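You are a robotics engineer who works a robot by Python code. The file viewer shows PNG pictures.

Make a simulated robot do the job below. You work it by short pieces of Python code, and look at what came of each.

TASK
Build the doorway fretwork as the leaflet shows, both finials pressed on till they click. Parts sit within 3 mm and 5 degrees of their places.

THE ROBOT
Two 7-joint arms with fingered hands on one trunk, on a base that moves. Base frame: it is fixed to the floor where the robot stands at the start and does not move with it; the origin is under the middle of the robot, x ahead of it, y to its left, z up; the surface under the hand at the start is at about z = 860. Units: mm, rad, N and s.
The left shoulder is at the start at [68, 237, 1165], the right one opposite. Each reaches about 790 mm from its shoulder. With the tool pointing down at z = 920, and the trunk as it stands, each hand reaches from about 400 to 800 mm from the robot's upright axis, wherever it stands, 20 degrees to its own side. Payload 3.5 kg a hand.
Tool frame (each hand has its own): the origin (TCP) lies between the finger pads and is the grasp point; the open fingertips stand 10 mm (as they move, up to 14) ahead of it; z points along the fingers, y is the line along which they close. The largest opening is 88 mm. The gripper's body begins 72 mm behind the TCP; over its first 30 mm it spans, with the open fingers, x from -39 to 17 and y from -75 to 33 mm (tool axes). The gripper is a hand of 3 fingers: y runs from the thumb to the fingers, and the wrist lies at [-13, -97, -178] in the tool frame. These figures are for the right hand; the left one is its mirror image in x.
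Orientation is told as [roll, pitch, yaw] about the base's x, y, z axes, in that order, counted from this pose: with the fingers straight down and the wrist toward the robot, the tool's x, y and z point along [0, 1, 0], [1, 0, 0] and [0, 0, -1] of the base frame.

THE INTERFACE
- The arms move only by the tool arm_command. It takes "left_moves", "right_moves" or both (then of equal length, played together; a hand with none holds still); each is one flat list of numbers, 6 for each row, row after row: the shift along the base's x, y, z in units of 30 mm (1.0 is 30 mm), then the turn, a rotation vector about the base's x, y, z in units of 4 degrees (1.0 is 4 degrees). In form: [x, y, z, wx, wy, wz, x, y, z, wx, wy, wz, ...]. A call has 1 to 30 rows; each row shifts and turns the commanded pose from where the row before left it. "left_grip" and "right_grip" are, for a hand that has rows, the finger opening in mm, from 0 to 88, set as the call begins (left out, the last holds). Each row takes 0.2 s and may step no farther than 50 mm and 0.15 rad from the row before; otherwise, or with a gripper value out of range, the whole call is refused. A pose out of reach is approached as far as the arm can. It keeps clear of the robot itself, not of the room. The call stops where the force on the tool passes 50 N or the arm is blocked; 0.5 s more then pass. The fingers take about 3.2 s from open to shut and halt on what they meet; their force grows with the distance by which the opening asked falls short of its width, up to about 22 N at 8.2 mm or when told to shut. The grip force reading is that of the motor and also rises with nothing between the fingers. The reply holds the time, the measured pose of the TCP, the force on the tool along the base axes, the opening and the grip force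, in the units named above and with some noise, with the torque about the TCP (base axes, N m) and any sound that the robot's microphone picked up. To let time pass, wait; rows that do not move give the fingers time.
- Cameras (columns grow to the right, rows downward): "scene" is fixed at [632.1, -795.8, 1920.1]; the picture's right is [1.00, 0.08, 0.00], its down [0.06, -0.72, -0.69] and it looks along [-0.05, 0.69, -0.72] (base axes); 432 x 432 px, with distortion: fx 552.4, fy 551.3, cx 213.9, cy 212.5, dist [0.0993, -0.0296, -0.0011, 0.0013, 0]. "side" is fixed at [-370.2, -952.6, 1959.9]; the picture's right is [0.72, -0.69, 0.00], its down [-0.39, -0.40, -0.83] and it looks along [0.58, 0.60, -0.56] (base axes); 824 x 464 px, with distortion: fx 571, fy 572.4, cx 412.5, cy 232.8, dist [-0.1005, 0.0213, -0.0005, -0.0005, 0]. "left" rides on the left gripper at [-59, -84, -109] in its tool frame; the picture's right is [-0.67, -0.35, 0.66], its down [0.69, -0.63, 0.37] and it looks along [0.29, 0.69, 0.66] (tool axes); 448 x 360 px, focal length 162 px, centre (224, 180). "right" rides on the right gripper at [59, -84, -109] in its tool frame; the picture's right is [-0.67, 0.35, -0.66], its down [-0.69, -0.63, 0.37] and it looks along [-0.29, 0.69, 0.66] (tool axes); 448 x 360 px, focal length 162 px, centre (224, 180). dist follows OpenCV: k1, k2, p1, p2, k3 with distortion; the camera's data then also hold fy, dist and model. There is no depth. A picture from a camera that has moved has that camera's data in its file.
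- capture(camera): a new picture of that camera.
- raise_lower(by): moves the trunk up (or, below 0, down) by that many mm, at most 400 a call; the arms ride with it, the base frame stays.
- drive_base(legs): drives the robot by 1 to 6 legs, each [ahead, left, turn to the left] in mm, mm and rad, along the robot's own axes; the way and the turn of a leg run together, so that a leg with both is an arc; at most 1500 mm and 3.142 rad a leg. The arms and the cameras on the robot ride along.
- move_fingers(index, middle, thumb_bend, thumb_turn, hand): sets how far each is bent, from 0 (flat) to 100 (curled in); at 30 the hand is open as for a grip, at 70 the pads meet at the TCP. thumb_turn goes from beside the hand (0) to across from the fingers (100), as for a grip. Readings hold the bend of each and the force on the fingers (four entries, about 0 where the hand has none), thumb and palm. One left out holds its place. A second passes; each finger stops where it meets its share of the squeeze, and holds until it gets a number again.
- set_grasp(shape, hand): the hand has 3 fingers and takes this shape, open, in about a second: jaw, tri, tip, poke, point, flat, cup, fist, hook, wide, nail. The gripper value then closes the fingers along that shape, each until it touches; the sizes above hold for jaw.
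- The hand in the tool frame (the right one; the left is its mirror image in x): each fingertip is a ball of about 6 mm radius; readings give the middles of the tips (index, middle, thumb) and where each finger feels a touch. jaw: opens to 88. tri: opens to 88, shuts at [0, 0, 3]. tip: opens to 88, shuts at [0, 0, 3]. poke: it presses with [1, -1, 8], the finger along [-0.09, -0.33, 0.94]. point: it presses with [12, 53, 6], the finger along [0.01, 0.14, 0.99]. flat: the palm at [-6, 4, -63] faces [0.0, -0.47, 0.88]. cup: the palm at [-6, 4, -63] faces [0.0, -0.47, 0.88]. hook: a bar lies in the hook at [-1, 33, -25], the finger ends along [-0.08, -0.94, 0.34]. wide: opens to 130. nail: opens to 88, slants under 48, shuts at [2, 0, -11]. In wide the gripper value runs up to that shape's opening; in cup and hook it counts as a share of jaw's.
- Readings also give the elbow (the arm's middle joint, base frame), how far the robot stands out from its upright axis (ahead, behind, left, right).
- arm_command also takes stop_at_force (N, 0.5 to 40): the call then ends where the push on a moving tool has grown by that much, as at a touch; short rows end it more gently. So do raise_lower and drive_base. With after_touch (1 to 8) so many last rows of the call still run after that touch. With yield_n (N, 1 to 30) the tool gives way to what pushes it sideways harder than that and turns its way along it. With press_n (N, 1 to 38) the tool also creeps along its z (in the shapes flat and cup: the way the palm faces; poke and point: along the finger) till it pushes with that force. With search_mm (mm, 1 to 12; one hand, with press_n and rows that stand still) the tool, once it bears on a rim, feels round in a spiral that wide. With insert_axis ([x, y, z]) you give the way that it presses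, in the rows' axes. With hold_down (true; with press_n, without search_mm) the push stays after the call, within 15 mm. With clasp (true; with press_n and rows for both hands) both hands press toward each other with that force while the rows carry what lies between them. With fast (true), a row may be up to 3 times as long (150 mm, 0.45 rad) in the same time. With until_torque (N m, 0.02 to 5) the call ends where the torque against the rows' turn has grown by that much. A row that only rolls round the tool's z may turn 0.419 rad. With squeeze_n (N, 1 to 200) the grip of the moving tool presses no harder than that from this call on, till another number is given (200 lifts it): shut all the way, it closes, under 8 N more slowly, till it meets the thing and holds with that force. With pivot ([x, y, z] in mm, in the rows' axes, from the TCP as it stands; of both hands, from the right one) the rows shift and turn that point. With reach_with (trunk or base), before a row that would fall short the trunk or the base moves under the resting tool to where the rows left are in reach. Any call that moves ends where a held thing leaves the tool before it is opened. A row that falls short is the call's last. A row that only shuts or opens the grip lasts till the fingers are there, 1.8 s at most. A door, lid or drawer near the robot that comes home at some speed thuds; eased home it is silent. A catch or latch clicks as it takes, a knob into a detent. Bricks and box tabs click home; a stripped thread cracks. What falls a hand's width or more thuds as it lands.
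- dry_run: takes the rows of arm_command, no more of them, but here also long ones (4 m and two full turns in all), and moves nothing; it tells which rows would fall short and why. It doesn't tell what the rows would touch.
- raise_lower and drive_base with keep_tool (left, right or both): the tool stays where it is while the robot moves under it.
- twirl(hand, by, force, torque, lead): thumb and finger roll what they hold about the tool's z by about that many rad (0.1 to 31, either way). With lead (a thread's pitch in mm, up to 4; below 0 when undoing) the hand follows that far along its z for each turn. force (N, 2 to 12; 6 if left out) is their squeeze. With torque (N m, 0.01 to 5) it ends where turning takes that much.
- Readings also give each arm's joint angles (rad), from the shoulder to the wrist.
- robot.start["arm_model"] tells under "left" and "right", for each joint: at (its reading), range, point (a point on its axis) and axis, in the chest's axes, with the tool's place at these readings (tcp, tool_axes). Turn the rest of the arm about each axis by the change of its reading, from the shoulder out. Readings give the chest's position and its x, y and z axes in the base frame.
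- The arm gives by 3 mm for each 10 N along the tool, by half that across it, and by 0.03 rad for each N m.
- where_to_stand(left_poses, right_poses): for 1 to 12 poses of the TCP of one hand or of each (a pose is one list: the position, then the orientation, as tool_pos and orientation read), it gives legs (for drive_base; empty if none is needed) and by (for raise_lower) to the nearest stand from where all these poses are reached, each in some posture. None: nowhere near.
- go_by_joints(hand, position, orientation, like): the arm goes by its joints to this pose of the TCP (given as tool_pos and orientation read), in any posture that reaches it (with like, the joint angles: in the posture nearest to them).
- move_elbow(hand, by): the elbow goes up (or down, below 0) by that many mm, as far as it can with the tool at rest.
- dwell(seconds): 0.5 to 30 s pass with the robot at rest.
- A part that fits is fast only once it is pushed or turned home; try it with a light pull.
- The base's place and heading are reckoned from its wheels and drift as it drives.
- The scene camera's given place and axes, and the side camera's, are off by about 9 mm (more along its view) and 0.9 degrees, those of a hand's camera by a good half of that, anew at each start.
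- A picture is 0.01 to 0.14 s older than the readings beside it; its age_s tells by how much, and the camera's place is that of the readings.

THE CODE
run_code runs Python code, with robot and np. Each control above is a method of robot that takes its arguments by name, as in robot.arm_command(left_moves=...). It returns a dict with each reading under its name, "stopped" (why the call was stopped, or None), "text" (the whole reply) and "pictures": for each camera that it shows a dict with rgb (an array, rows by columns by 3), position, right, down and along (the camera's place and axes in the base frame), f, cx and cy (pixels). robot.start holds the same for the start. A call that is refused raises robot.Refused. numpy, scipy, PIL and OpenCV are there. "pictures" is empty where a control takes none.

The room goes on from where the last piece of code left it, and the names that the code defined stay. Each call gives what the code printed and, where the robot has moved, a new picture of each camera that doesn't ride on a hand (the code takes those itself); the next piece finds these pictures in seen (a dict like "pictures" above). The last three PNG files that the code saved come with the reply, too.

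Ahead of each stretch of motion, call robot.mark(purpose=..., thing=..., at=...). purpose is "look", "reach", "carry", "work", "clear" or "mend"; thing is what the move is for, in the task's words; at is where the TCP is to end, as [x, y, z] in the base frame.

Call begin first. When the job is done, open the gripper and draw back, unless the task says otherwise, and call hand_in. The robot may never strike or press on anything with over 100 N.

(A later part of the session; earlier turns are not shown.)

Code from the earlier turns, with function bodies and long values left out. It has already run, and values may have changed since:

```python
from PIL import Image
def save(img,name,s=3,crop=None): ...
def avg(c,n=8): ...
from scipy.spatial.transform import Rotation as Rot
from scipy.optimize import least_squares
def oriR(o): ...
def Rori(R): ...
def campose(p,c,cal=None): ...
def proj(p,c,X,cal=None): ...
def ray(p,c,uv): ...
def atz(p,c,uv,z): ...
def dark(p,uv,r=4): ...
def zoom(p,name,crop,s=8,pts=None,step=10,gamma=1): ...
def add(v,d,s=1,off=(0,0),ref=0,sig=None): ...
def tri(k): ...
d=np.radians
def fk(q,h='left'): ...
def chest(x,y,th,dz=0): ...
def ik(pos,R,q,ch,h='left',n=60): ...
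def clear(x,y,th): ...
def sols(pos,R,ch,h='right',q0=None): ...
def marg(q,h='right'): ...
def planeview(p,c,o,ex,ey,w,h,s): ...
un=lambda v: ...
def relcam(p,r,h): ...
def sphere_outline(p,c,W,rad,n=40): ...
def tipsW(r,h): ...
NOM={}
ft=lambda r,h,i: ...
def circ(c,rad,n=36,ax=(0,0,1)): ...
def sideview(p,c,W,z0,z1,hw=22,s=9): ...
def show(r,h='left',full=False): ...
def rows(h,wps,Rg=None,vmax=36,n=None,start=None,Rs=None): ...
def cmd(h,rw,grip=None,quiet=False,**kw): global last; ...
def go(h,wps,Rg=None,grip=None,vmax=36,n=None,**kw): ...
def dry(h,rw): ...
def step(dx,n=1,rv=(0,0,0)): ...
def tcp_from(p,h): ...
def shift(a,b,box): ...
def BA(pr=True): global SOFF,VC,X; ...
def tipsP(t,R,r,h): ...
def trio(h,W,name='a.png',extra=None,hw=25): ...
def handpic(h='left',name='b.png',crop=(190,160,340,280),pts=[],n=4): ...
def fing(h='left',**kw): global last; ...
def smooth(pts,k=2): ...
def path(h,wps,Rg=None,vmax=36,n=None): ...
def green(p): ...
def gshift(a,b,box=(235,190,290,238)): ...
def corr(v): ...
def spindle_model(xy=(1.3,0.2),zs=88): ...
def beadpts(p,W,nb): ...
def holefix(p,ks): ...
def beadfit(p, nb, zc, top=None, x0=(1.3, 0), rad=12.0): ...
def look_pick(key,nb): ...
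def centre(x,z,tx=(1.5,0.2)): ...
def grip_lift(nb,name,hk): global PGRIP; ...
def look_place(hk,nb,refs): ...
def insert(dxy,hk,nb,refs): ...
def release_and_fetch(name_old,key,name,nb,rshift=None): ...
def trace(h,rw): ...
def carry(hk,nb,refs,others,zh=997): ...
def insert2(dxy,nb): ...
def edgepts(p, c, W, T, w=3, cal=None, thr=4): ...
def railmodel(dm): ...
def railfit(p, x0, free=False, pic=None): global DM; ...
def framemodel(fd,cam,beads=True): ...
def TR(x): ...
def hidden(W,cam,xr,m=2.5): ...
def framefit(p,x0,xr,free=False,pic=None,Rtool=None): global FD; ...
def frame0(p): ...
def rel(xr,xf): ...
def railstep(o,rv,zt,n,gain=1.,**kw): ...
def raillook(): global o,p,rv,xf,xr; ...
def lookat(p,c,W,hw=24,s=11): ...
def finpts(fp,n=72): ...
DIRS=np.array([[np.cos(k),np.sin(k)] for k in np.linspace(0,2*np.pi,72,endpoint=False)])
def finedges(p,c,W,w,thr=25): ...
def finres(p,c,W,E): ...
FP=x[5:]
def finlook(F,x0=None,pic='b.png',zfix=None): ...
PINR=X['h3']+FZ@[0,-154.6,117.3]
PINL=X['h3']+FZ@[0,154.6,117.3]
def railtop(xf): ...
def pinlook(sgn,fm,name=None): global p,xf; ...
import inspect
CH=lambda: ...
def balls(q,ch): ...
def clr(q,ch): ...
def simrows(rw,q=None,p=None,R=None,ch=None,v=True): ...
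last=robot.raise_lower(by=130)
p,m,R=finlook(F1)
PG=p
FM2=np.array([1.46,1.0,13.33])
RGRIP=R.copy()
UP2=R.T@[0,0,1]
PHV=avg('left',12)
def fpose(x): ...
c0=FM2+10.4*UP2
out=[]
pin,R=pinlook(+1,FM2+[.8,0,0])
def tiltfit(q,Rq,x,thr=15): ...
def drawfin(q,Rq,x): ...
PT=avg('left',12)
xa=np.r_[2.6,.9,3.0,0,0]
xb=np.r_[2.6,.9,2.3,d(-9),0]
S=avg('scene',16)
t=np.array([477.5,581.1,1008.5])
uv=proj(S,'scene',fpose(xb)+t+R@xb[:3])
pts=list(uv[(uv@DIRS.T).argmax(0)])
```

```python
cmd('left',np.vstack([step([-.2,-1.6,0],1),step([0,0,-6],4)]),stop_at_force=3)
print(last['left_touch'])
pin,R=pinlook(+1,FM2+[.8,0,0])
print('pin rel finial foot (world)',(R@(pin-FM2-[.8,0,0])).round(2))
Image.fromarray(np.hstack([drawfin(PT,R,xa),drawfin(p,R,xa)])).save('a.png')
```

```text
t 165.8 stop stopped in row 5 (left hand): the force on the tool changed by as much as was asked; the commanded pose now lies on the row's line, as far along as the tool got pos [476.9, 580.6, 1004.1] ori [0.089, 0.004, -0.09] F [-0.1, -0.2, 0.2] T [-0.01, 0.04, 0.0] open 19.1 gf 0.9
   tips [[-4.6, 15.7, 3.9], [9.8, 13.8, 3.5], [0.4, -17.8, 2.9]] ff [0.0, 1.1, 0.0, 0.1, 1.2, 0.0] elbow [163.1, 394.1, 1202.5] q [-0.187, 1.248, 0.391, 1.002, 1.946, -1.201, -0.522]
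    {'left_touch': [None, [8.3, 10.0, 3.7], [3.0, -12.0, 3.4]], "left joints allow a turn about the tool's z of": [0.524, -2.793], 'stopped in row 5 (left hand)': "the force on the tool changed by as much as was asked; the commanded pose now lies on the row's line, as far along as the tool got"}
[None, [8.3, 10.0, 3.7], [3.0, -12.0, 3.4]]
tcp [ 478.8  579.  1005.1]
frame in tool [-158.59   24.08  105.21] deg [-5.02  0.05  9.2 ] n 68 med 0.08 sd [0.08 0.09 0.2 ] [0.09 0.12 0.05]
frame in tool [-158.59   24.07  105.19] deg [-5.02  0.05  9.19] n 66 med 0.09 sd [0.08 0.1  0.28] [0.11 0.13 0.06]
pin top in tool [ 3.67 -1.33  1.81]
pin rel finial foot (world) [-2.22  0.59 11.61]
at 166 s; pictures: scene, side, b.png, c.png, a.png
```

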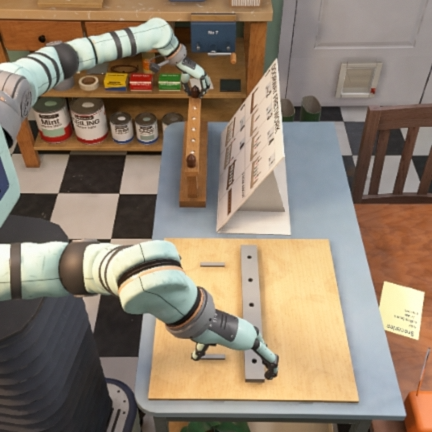

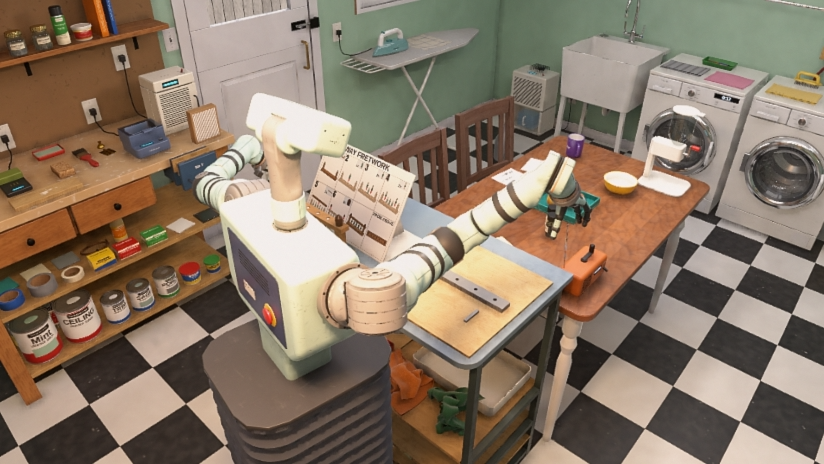

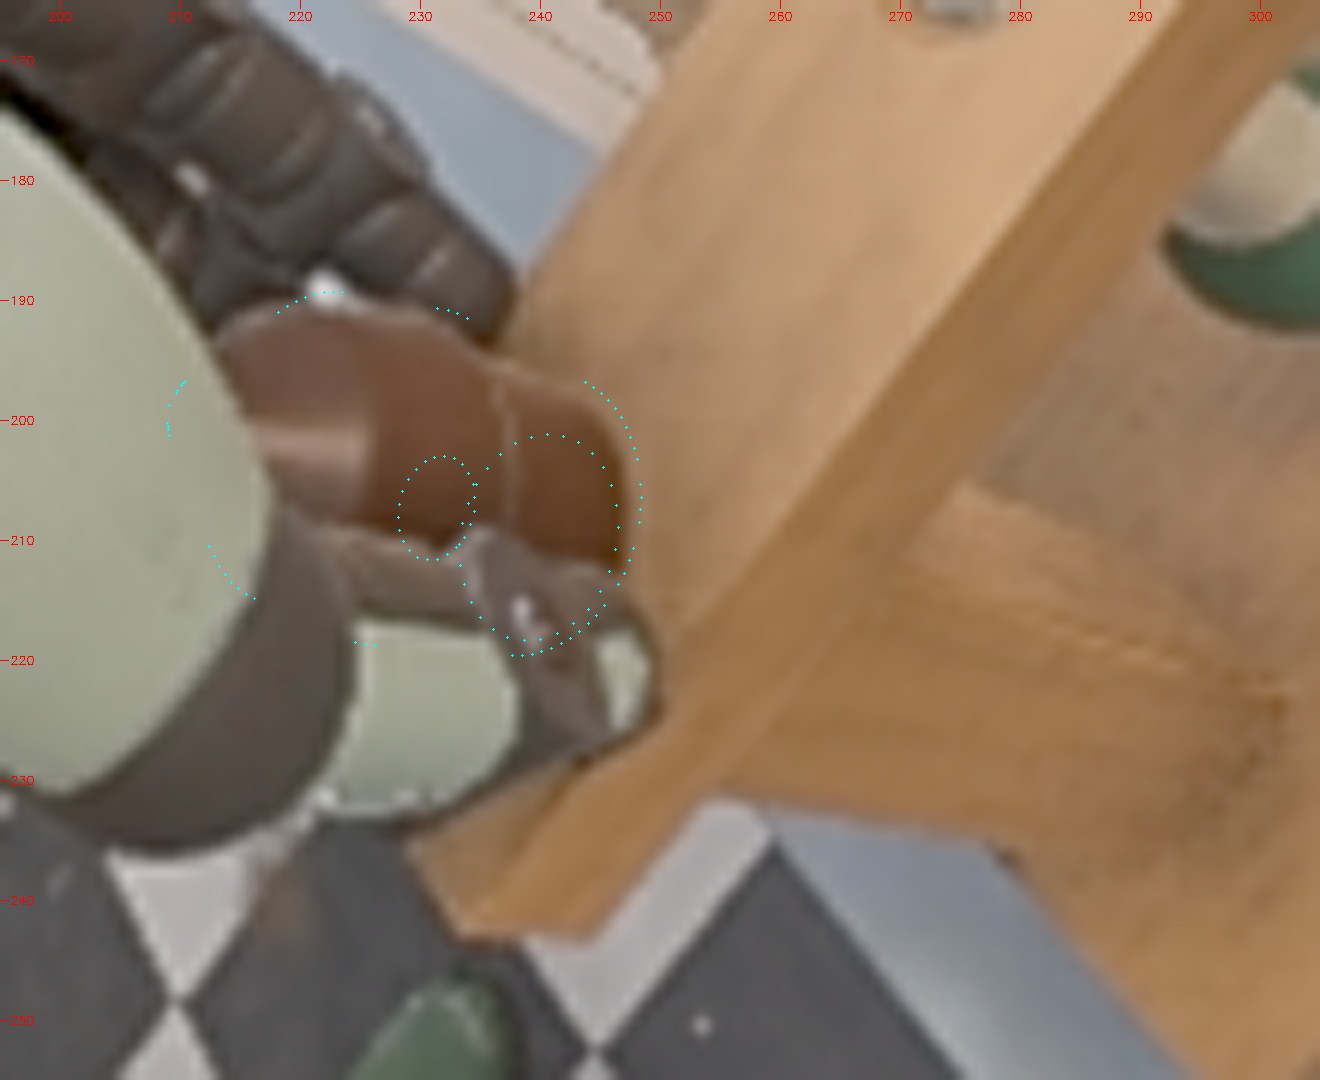

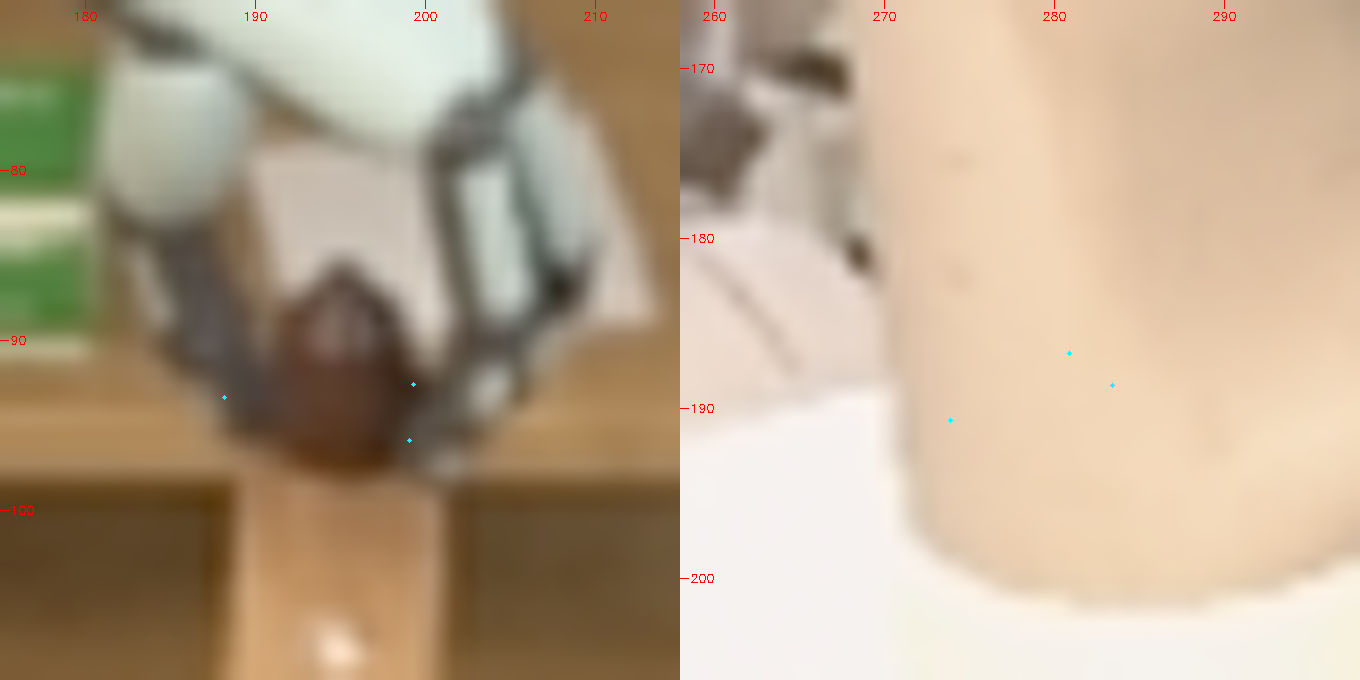

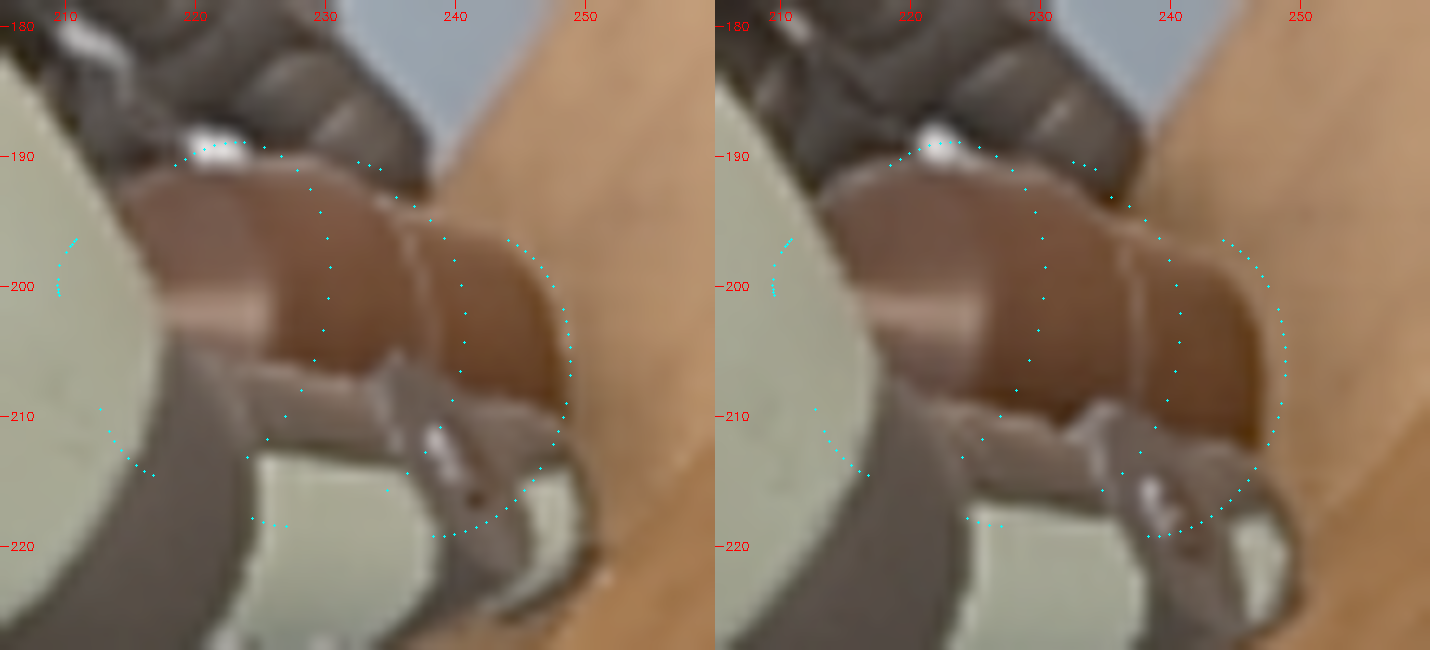

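```python
robot.mark(purpose='work',thing='second finial: press onto the left post pin till it clicks',at=[477.5,581,1003])
P1=p
cmd('left',step([-.3,1.1,0],1),squeeze_n=20)
fing(index=65.2,middle=66.3,thumb_bend=67.2)
pin,R=pinlook(+1,FM2+[.8,0,0])
Image.fromarray(np.hstack([drawfin(P1,R,xa),drawfin(p,R,xa)])).save('a.png')
```

```text
t 166.5 stop None pos [475.7, 580.4, 1004.1] ori [0.089, 0.005, -0.09] F [-2.3, 1.0, 0.6] T [0.01, 0.0, 0.02] open 13.9 gf 7.8
   tips [[-5.8, 17.5, 3.8], [10.0, 17.4, 2.9], [-1.2, -11.1, 1.9]] ff [1.4, 5.4, 0.0, 0.0, 8.4, 0.0] elbow [163.1, 394.1, 1202.5] q [-0.187, 1.248, 0.393, 0.997, 1.948, -1.204, -0.525]
    {'left_touch': [[-2.6, 12.7, 4.1], [8.0, 13.9, 2.7], [1.4, -8.4, 2.8]], "left joints allow a turn about the tool's z of": [0.349, -2.793]}
t 167.6 stop None pos [476.0, 580.7, 1005.3] ori [0.089, 0.004, -0.09] F [-2.8, -1.0, 2.5] T [0.01, 0.02, 0.02] open 13.2 gf 9.3
   tips [[-6.2, 13.9, 4.4], [7.9, 15.1, 6.6], [1.2, -13.5, 4.3]] ff [2.7, 6.1, 0.0, 0.1, 10.2, 0.1] elbow [163.1, 394.1, 1202.5] q [-0.187, 1.25, 0.393, 0.997, 1.948, -1.204, -0.525]
    {'left_mean force': [-1.52, -0.86, 1.01], 'left_touch': [[-4.0, 9.9, 3.9], [7.2, 12.3, 5.6], [1.4, -9.6, 4.2]], 'right_mean force': [0.01, 0.06, 0.19]}
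   bend [62.0, 59.0, 69.0, 100.0]
tcp [ 477.9  579.6 1004.9]
frame in tool [-159.15   25.48  105.78] deg [-5.1   0.27  9.17] n 69 med 0.1 sd [0.09 0.1  0.21] [0.09 0.14 0.06]
frame in tool [-159.15   25.48  105.78] deg [-5.1   0.27  9.17] n 69 med 0.1 sd [0.09 0.1  0.21] [0.09 0.14 0.06]
pin top in tool [3.29 0.57 2.57]
at 168 s; pictures: scene, side, b.png, c.png, a.png
```

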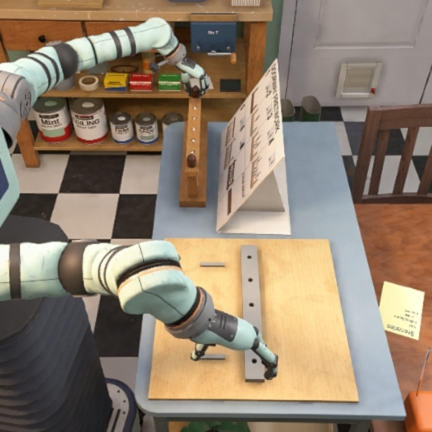

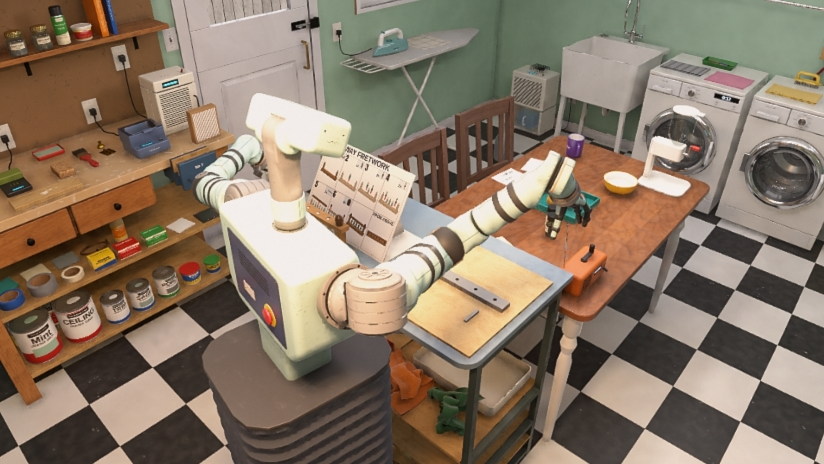

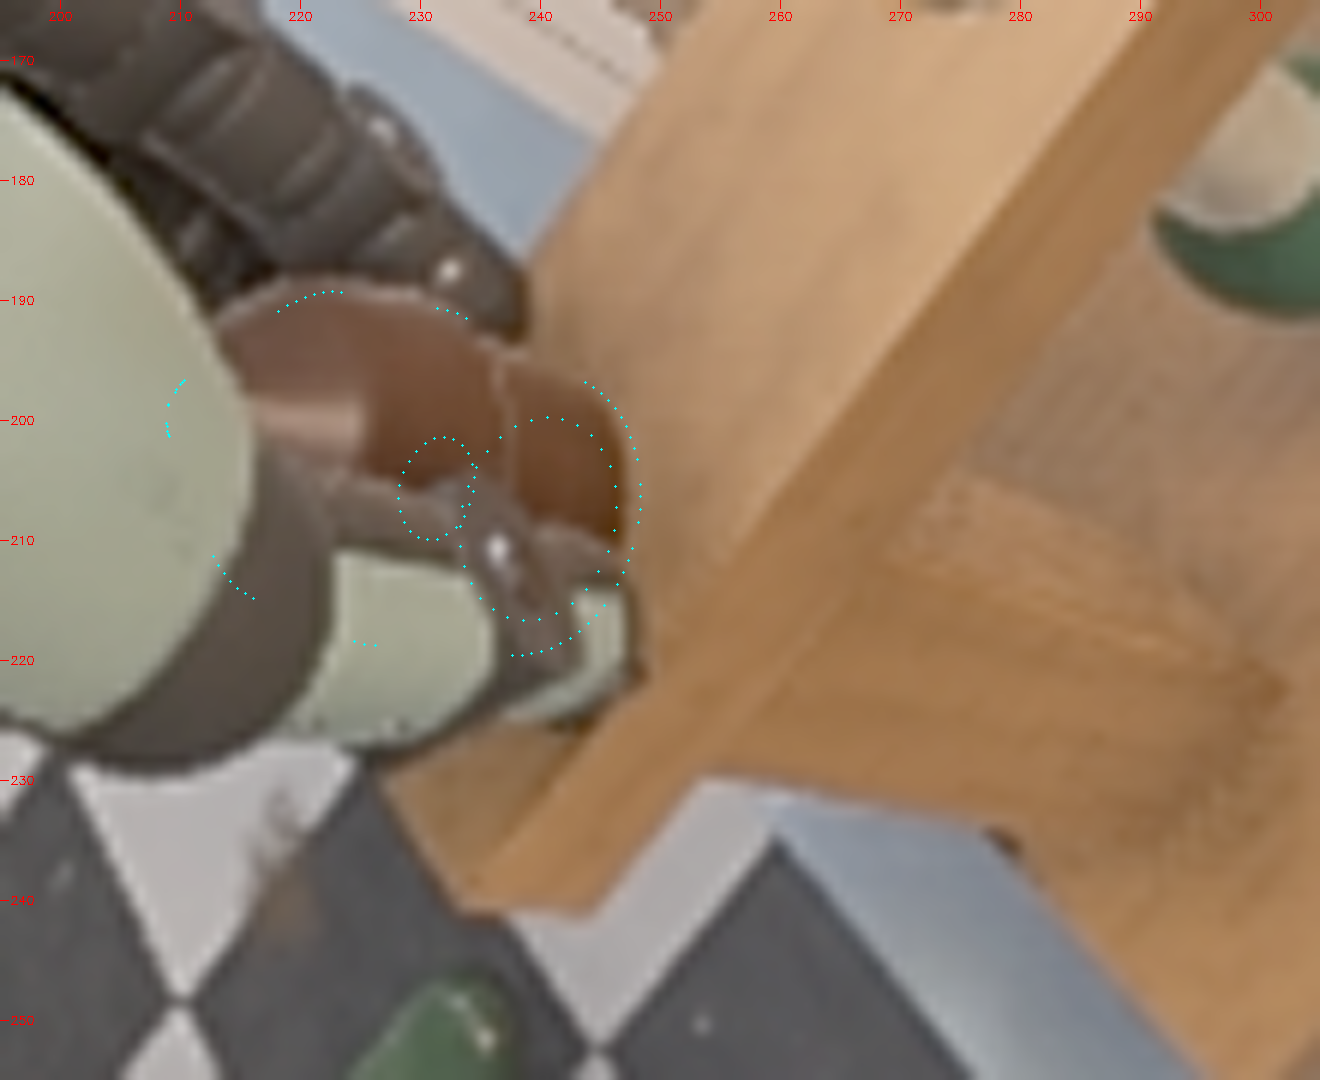

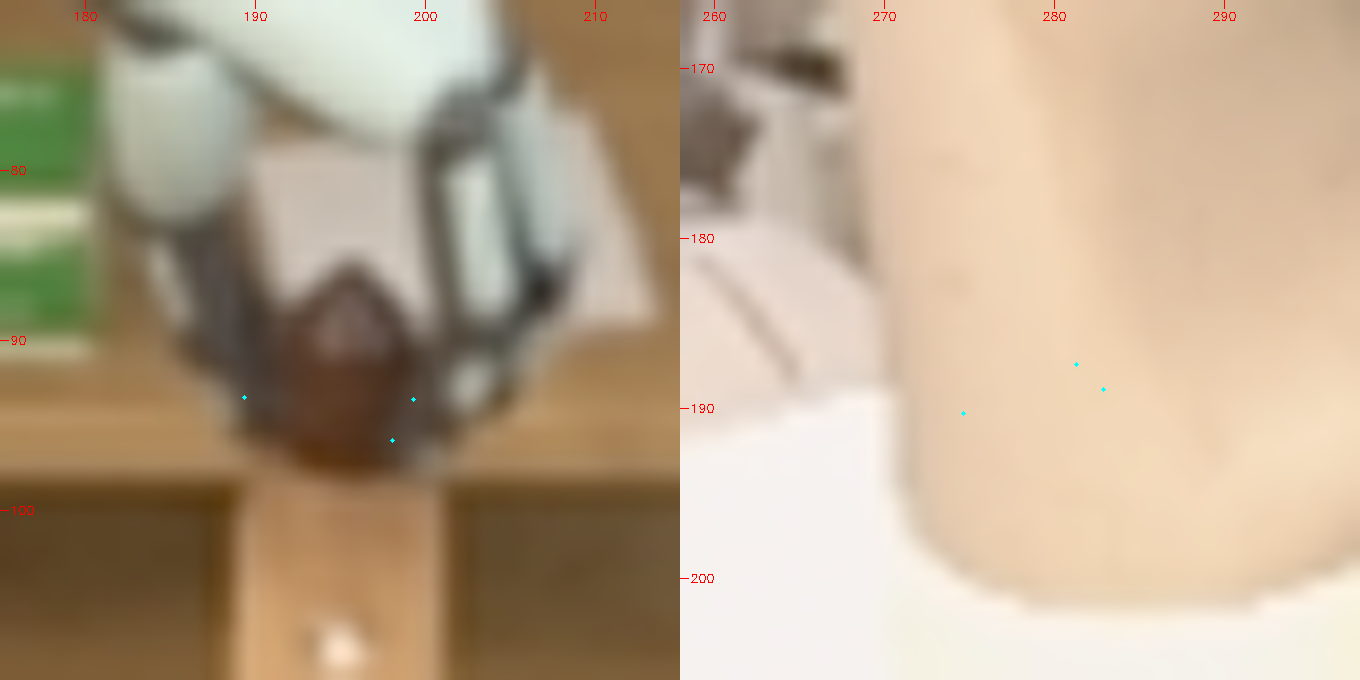

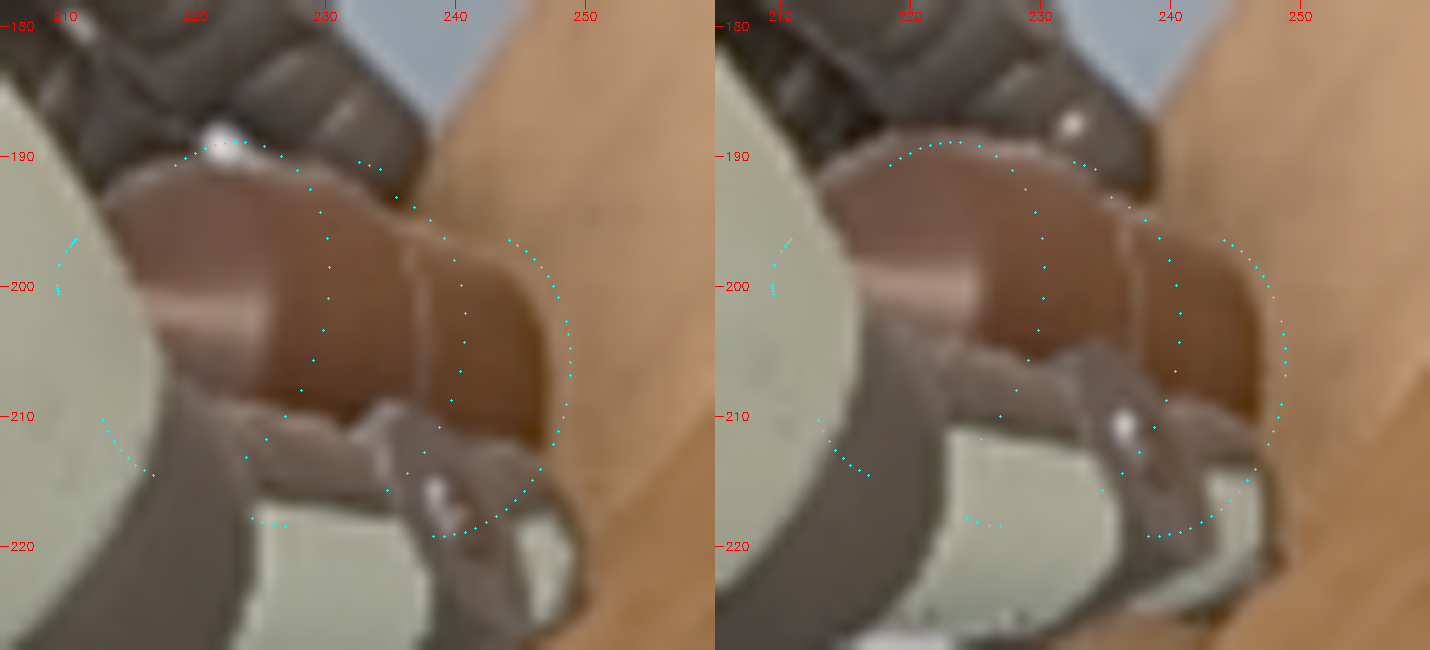

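```python
P1=p
cmd('left',np.vstack([step([-.6,-.2,-1],1),step([0,0,-3.5],4),step([0,0,0],2)]),stop_at_force=12)
pin,R=pinlook(+1,FM2+[.8,0,0])
Image.fromarray(np.hstack([drawfin(P1,R,xa),drawfin(p,R,xa)])).save('a.png')
```

```text
t 169.3 stop None pos [477.1, 580.0, 1003.5] ori [0.092, -0.004, -0.093] F [-0.7, -1.5, 6.5] T [0.05, -0.23, 0.03] open 13.5 gf 13.8
   tips [[-6.4, 13.3, 4.5], [7.8, 15.1, 6.0], [2.1, -14.0, 2.1]] ff [2.3, 15.0, 0.0, 0.1, 11.0, 0.1] elbow [162.3, 396.5, 1199.0] q [-0.183, 1.241, 0.398, 0.991, 1.946, -1.197, -0.539]
    {'left_mean force': [-0.94, -1.71, 6.89], 'left_touch': [[-4.0, 9.0, 5.1], [5.9, 13.1, 10.0], [2.5, -11.1, 1.3]], 'right_mean force': [0.24, -0.05, 0.21], "left joints allow a turn about the tool's z of": [0.349, -2.793], 'heard': 'snap'}
tcp [ 478.5  580.7 1004.5]
frame in tool [-158.94   24.44  104.67] deg [-5.14  0.73  9.16] n 67 med 0.11 sd [0.09 0.09 0.21] [0.09 0.13 0.06]
frame in tool [-158.93   24.44  104.66] deg [-5.14  0.73  9.17] n 69 med 0.11 sd [0.09 0.09 0.21] [0.09 0.13 0.06]
pin top in tool [3.66 0.39 1.48]
at 169 s; pictures: scene, side, b.png, c.png, a.png
```

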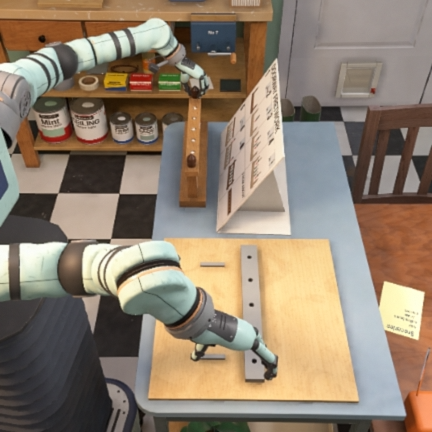

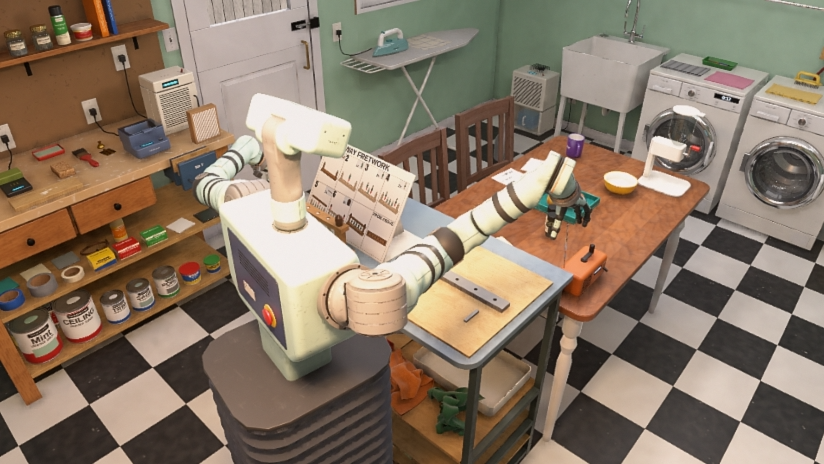

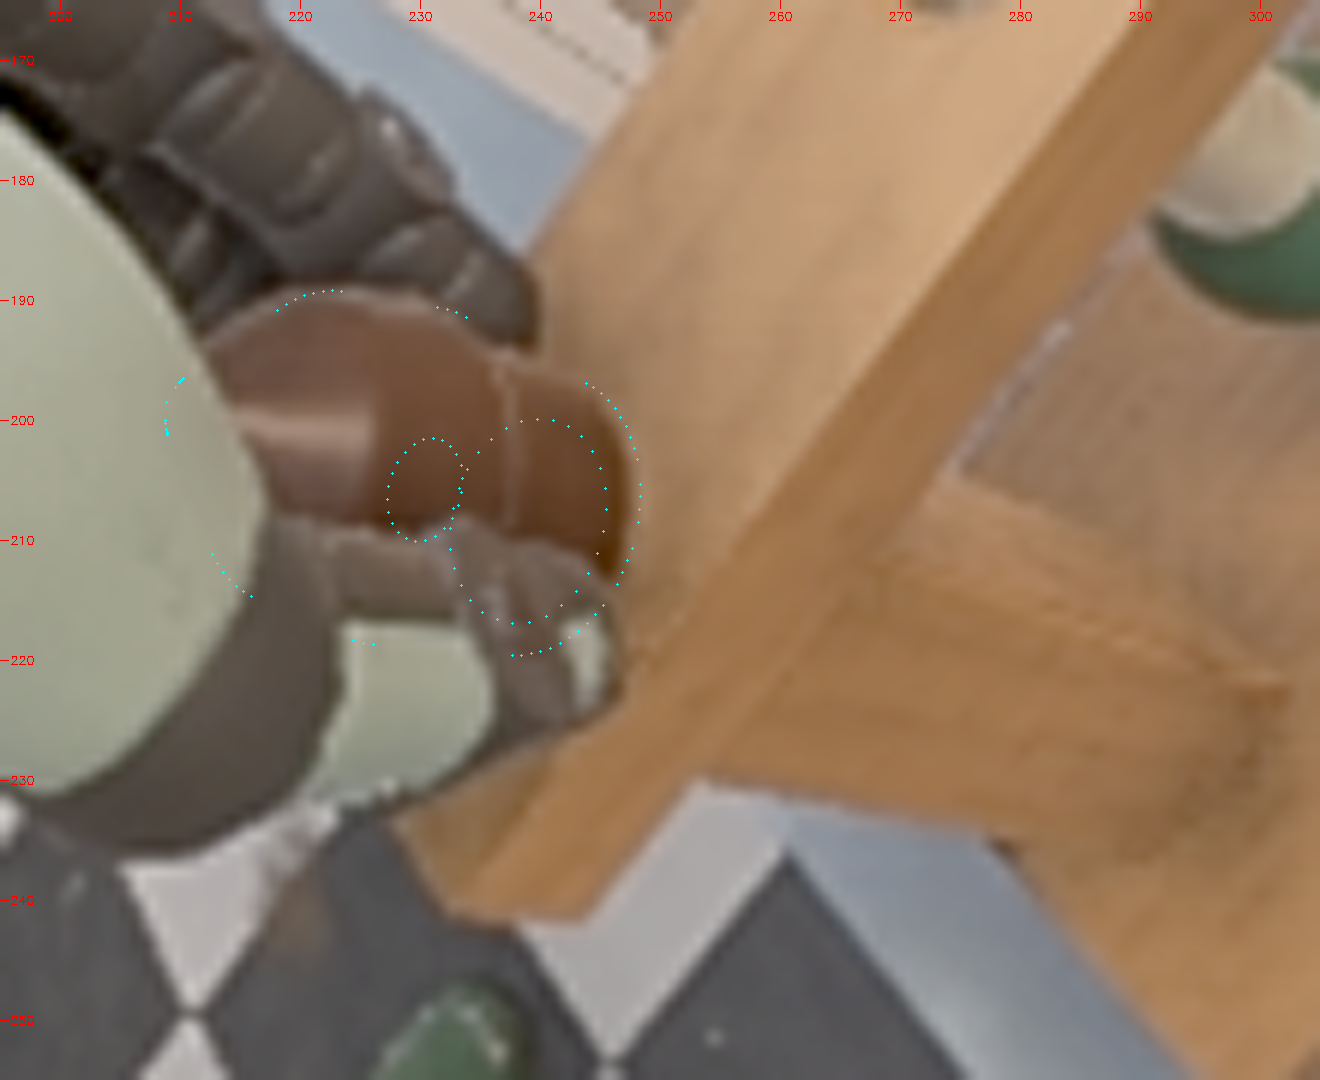

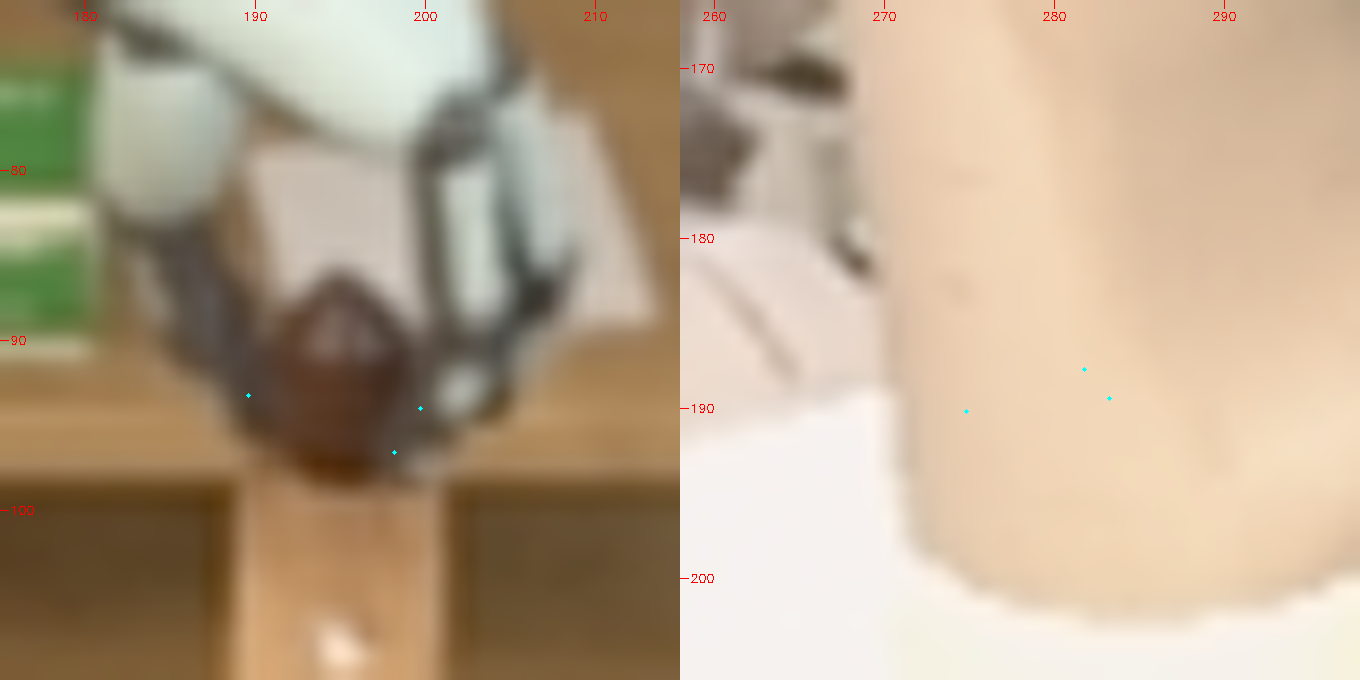

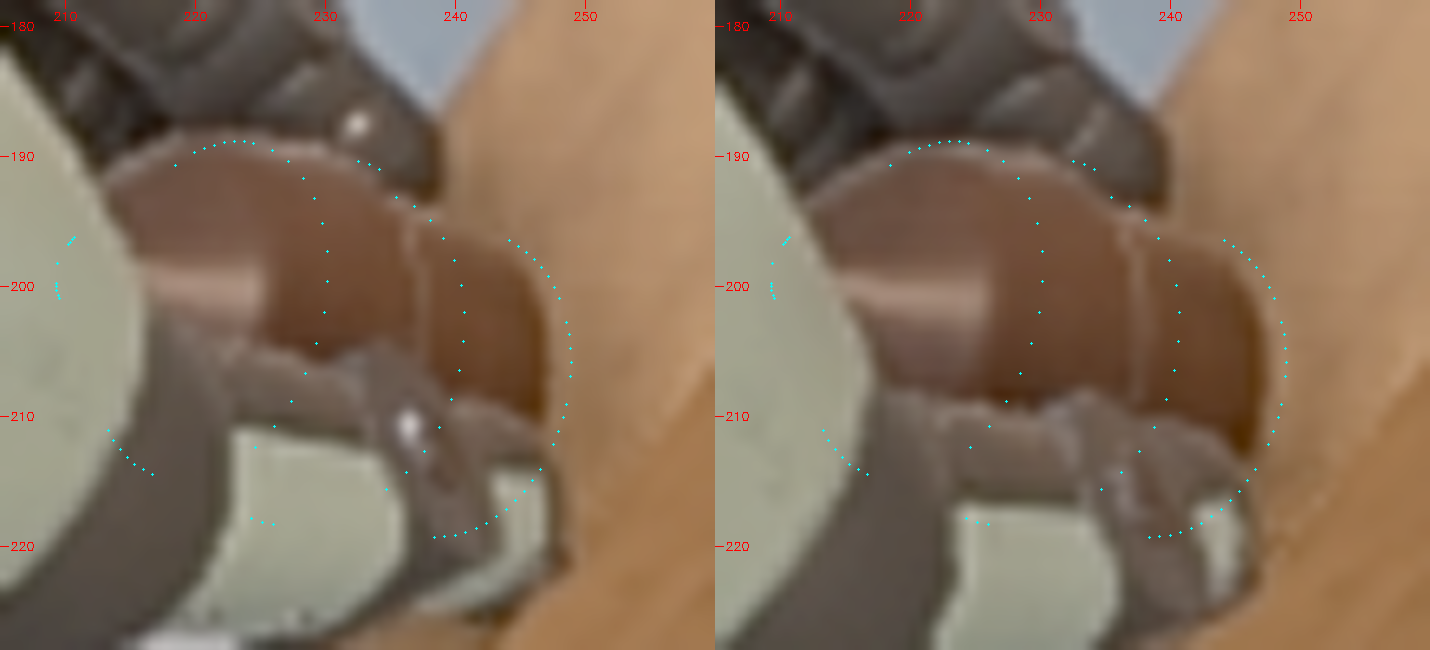

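```python
robot.mark(purpose='work',thing='finial on the left post: light pull to check that it holds',at=[477.5,580.3,1005])
P1=p;sa=avg('scene',8)
cmd('left',np.vstack([step([0,0,4.6],3),step([0,0,0],3)]))
p=avg('left',6);sb=avg('scene',8)
Image.fromarray(np.hstack([zoom(q,None,(190,160,330,290),5,gamma=.7) for q in (P1,p)])).save('a.png')
Image.fromarray(np.hstack([zoom(q,None,(175,70,215,115),17,gamma=.7) for q in (sa,sb)])).save('b.png')
```

```text
t 170.6 stop None pos [476.7, 580.3, 1003.9] ori [0.089, 0.001, -0.091] F [-0.4, -0.8, 0.3] T [-0.01, -0.13, 0.04] open 13.4 gf 11.9
   tips [[-6.5, 14.5, 4.6], [8.7, 15.6, 6.5], [1.6, -12.4, 1.8]] ff [3.5, 9.5, 0.0, 0.0, 10.1, 0.0] elbow [158.4, 394.9, 1201.0] q [-0.194, 1.244, 0.4, 1.004, 1.948, -1.199, -0.527]
    {'left_mean force': [-1.32, -1.28, 0.54], 'left_touch': [[-4.0, 10.3, 4.8], [6.3, 12.9, 7.6], [3.1, -10.2, 1.7]], 'right_mean force': [0.19, -0.12, 0.26], "left joints allow a turn about the tool's z of": [0.524, -2.793]}
at 171 s; pictures: scene, side, a.png, b.png
```

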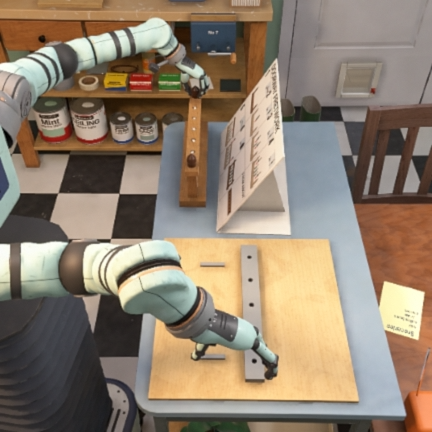

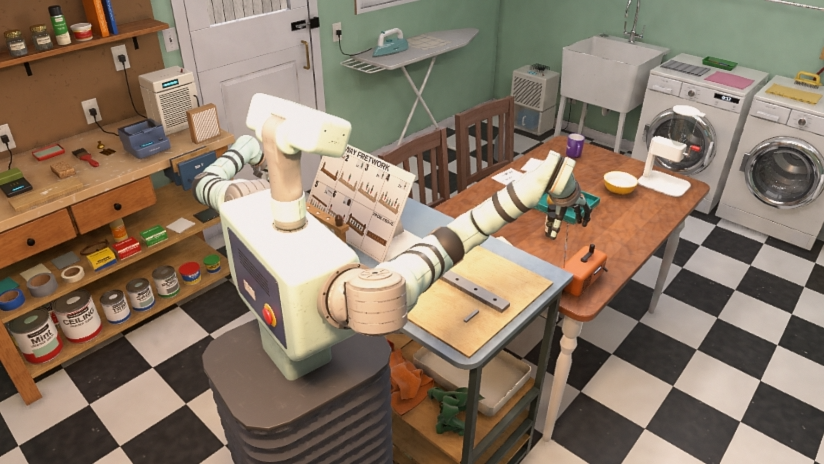

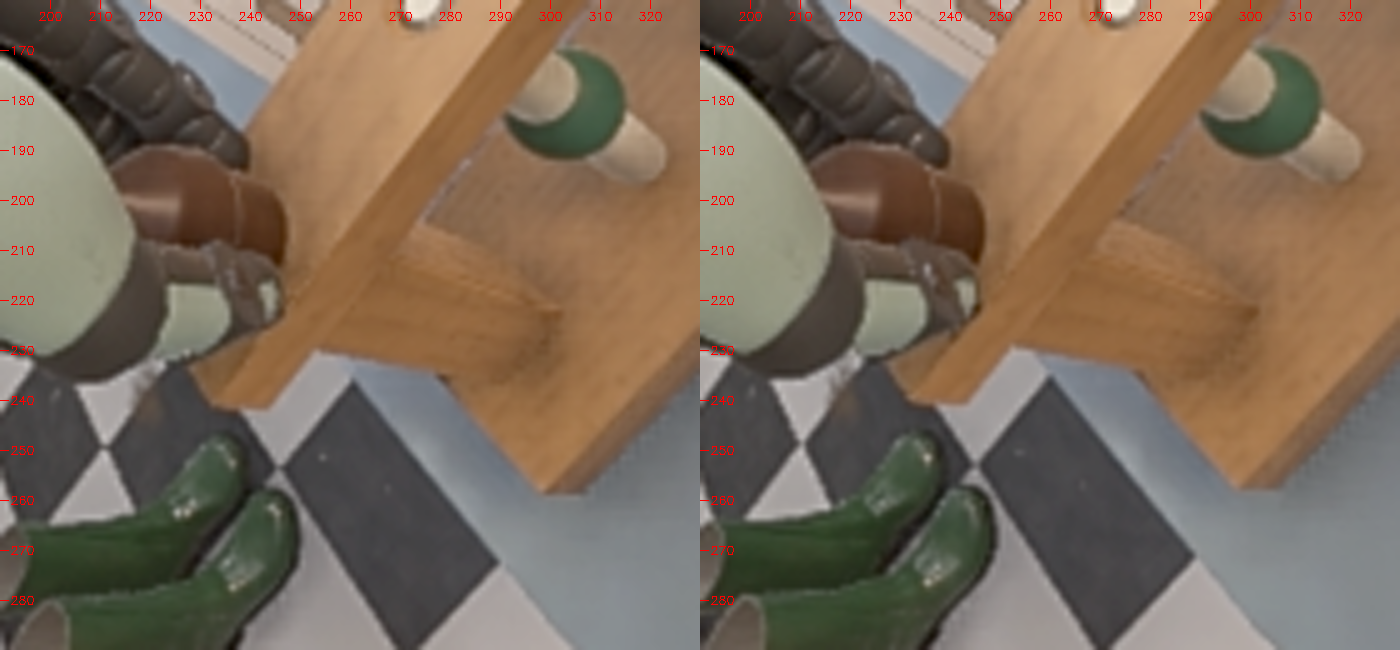

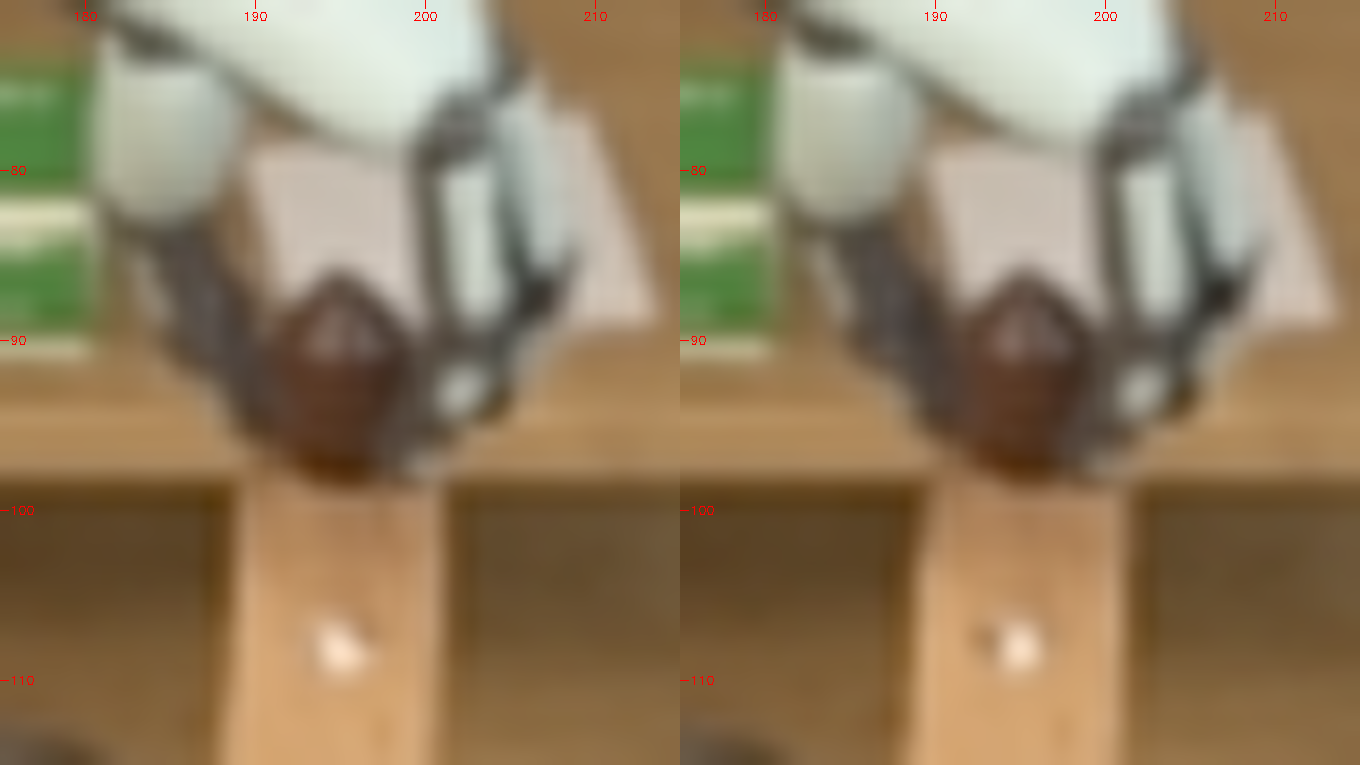

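```python
P1=p;sa=sb
cmd('left',np.vstack([step([0,0,2.0],2),step([0,0,0],3)]))
p=avg('left',6);sb=avg('scene',8)
Image.fromarray(np.hstack([zoom(q,None,(190,160,330,290),5,gamma=.7) for q in (P1,p)])).save('a.png')
Image.fromarray(np.hstack([zoom(q,None,(175,70,215,115),17,gamma=.7) for q in (sa,sb)])).save('b.png')
```

```text
t 171.8 stop None pos [476.9, 579.7, 1005.6] ori [0.089, 0.002, -0.091] F [0.2, -2.0, -2.5] T [0.02, -0.06, 0.0] open 13.5 gf 10.3
   tips [[-6.1, 15.0, 5.5], [9.0, 16.6, 6.8], [2.4, -12.2, 2.4]] ff [3.8, 6.7, 0.1, 0.0, 9.6, 0.1] elbow [161.1, 397.6, 1204.4] q [-0.197, 1.248, 0.403, 1.007, 1.95, -1.201, -0.524]
    {'left_mean force': [-0.1, -1.59, -3.15], 'left_touch': [[-4.3, 11.0, 4.7], [7.0, 14.0, 8.4], [2.2, -8.8, -0.2]], 'right_mean force': [0.08, 0.11, -0.06], "left joints allow a turn about the tool's z of": [0.524, -2.793]}
at 172 s; pictures: scene, side, a.png, b.png
```

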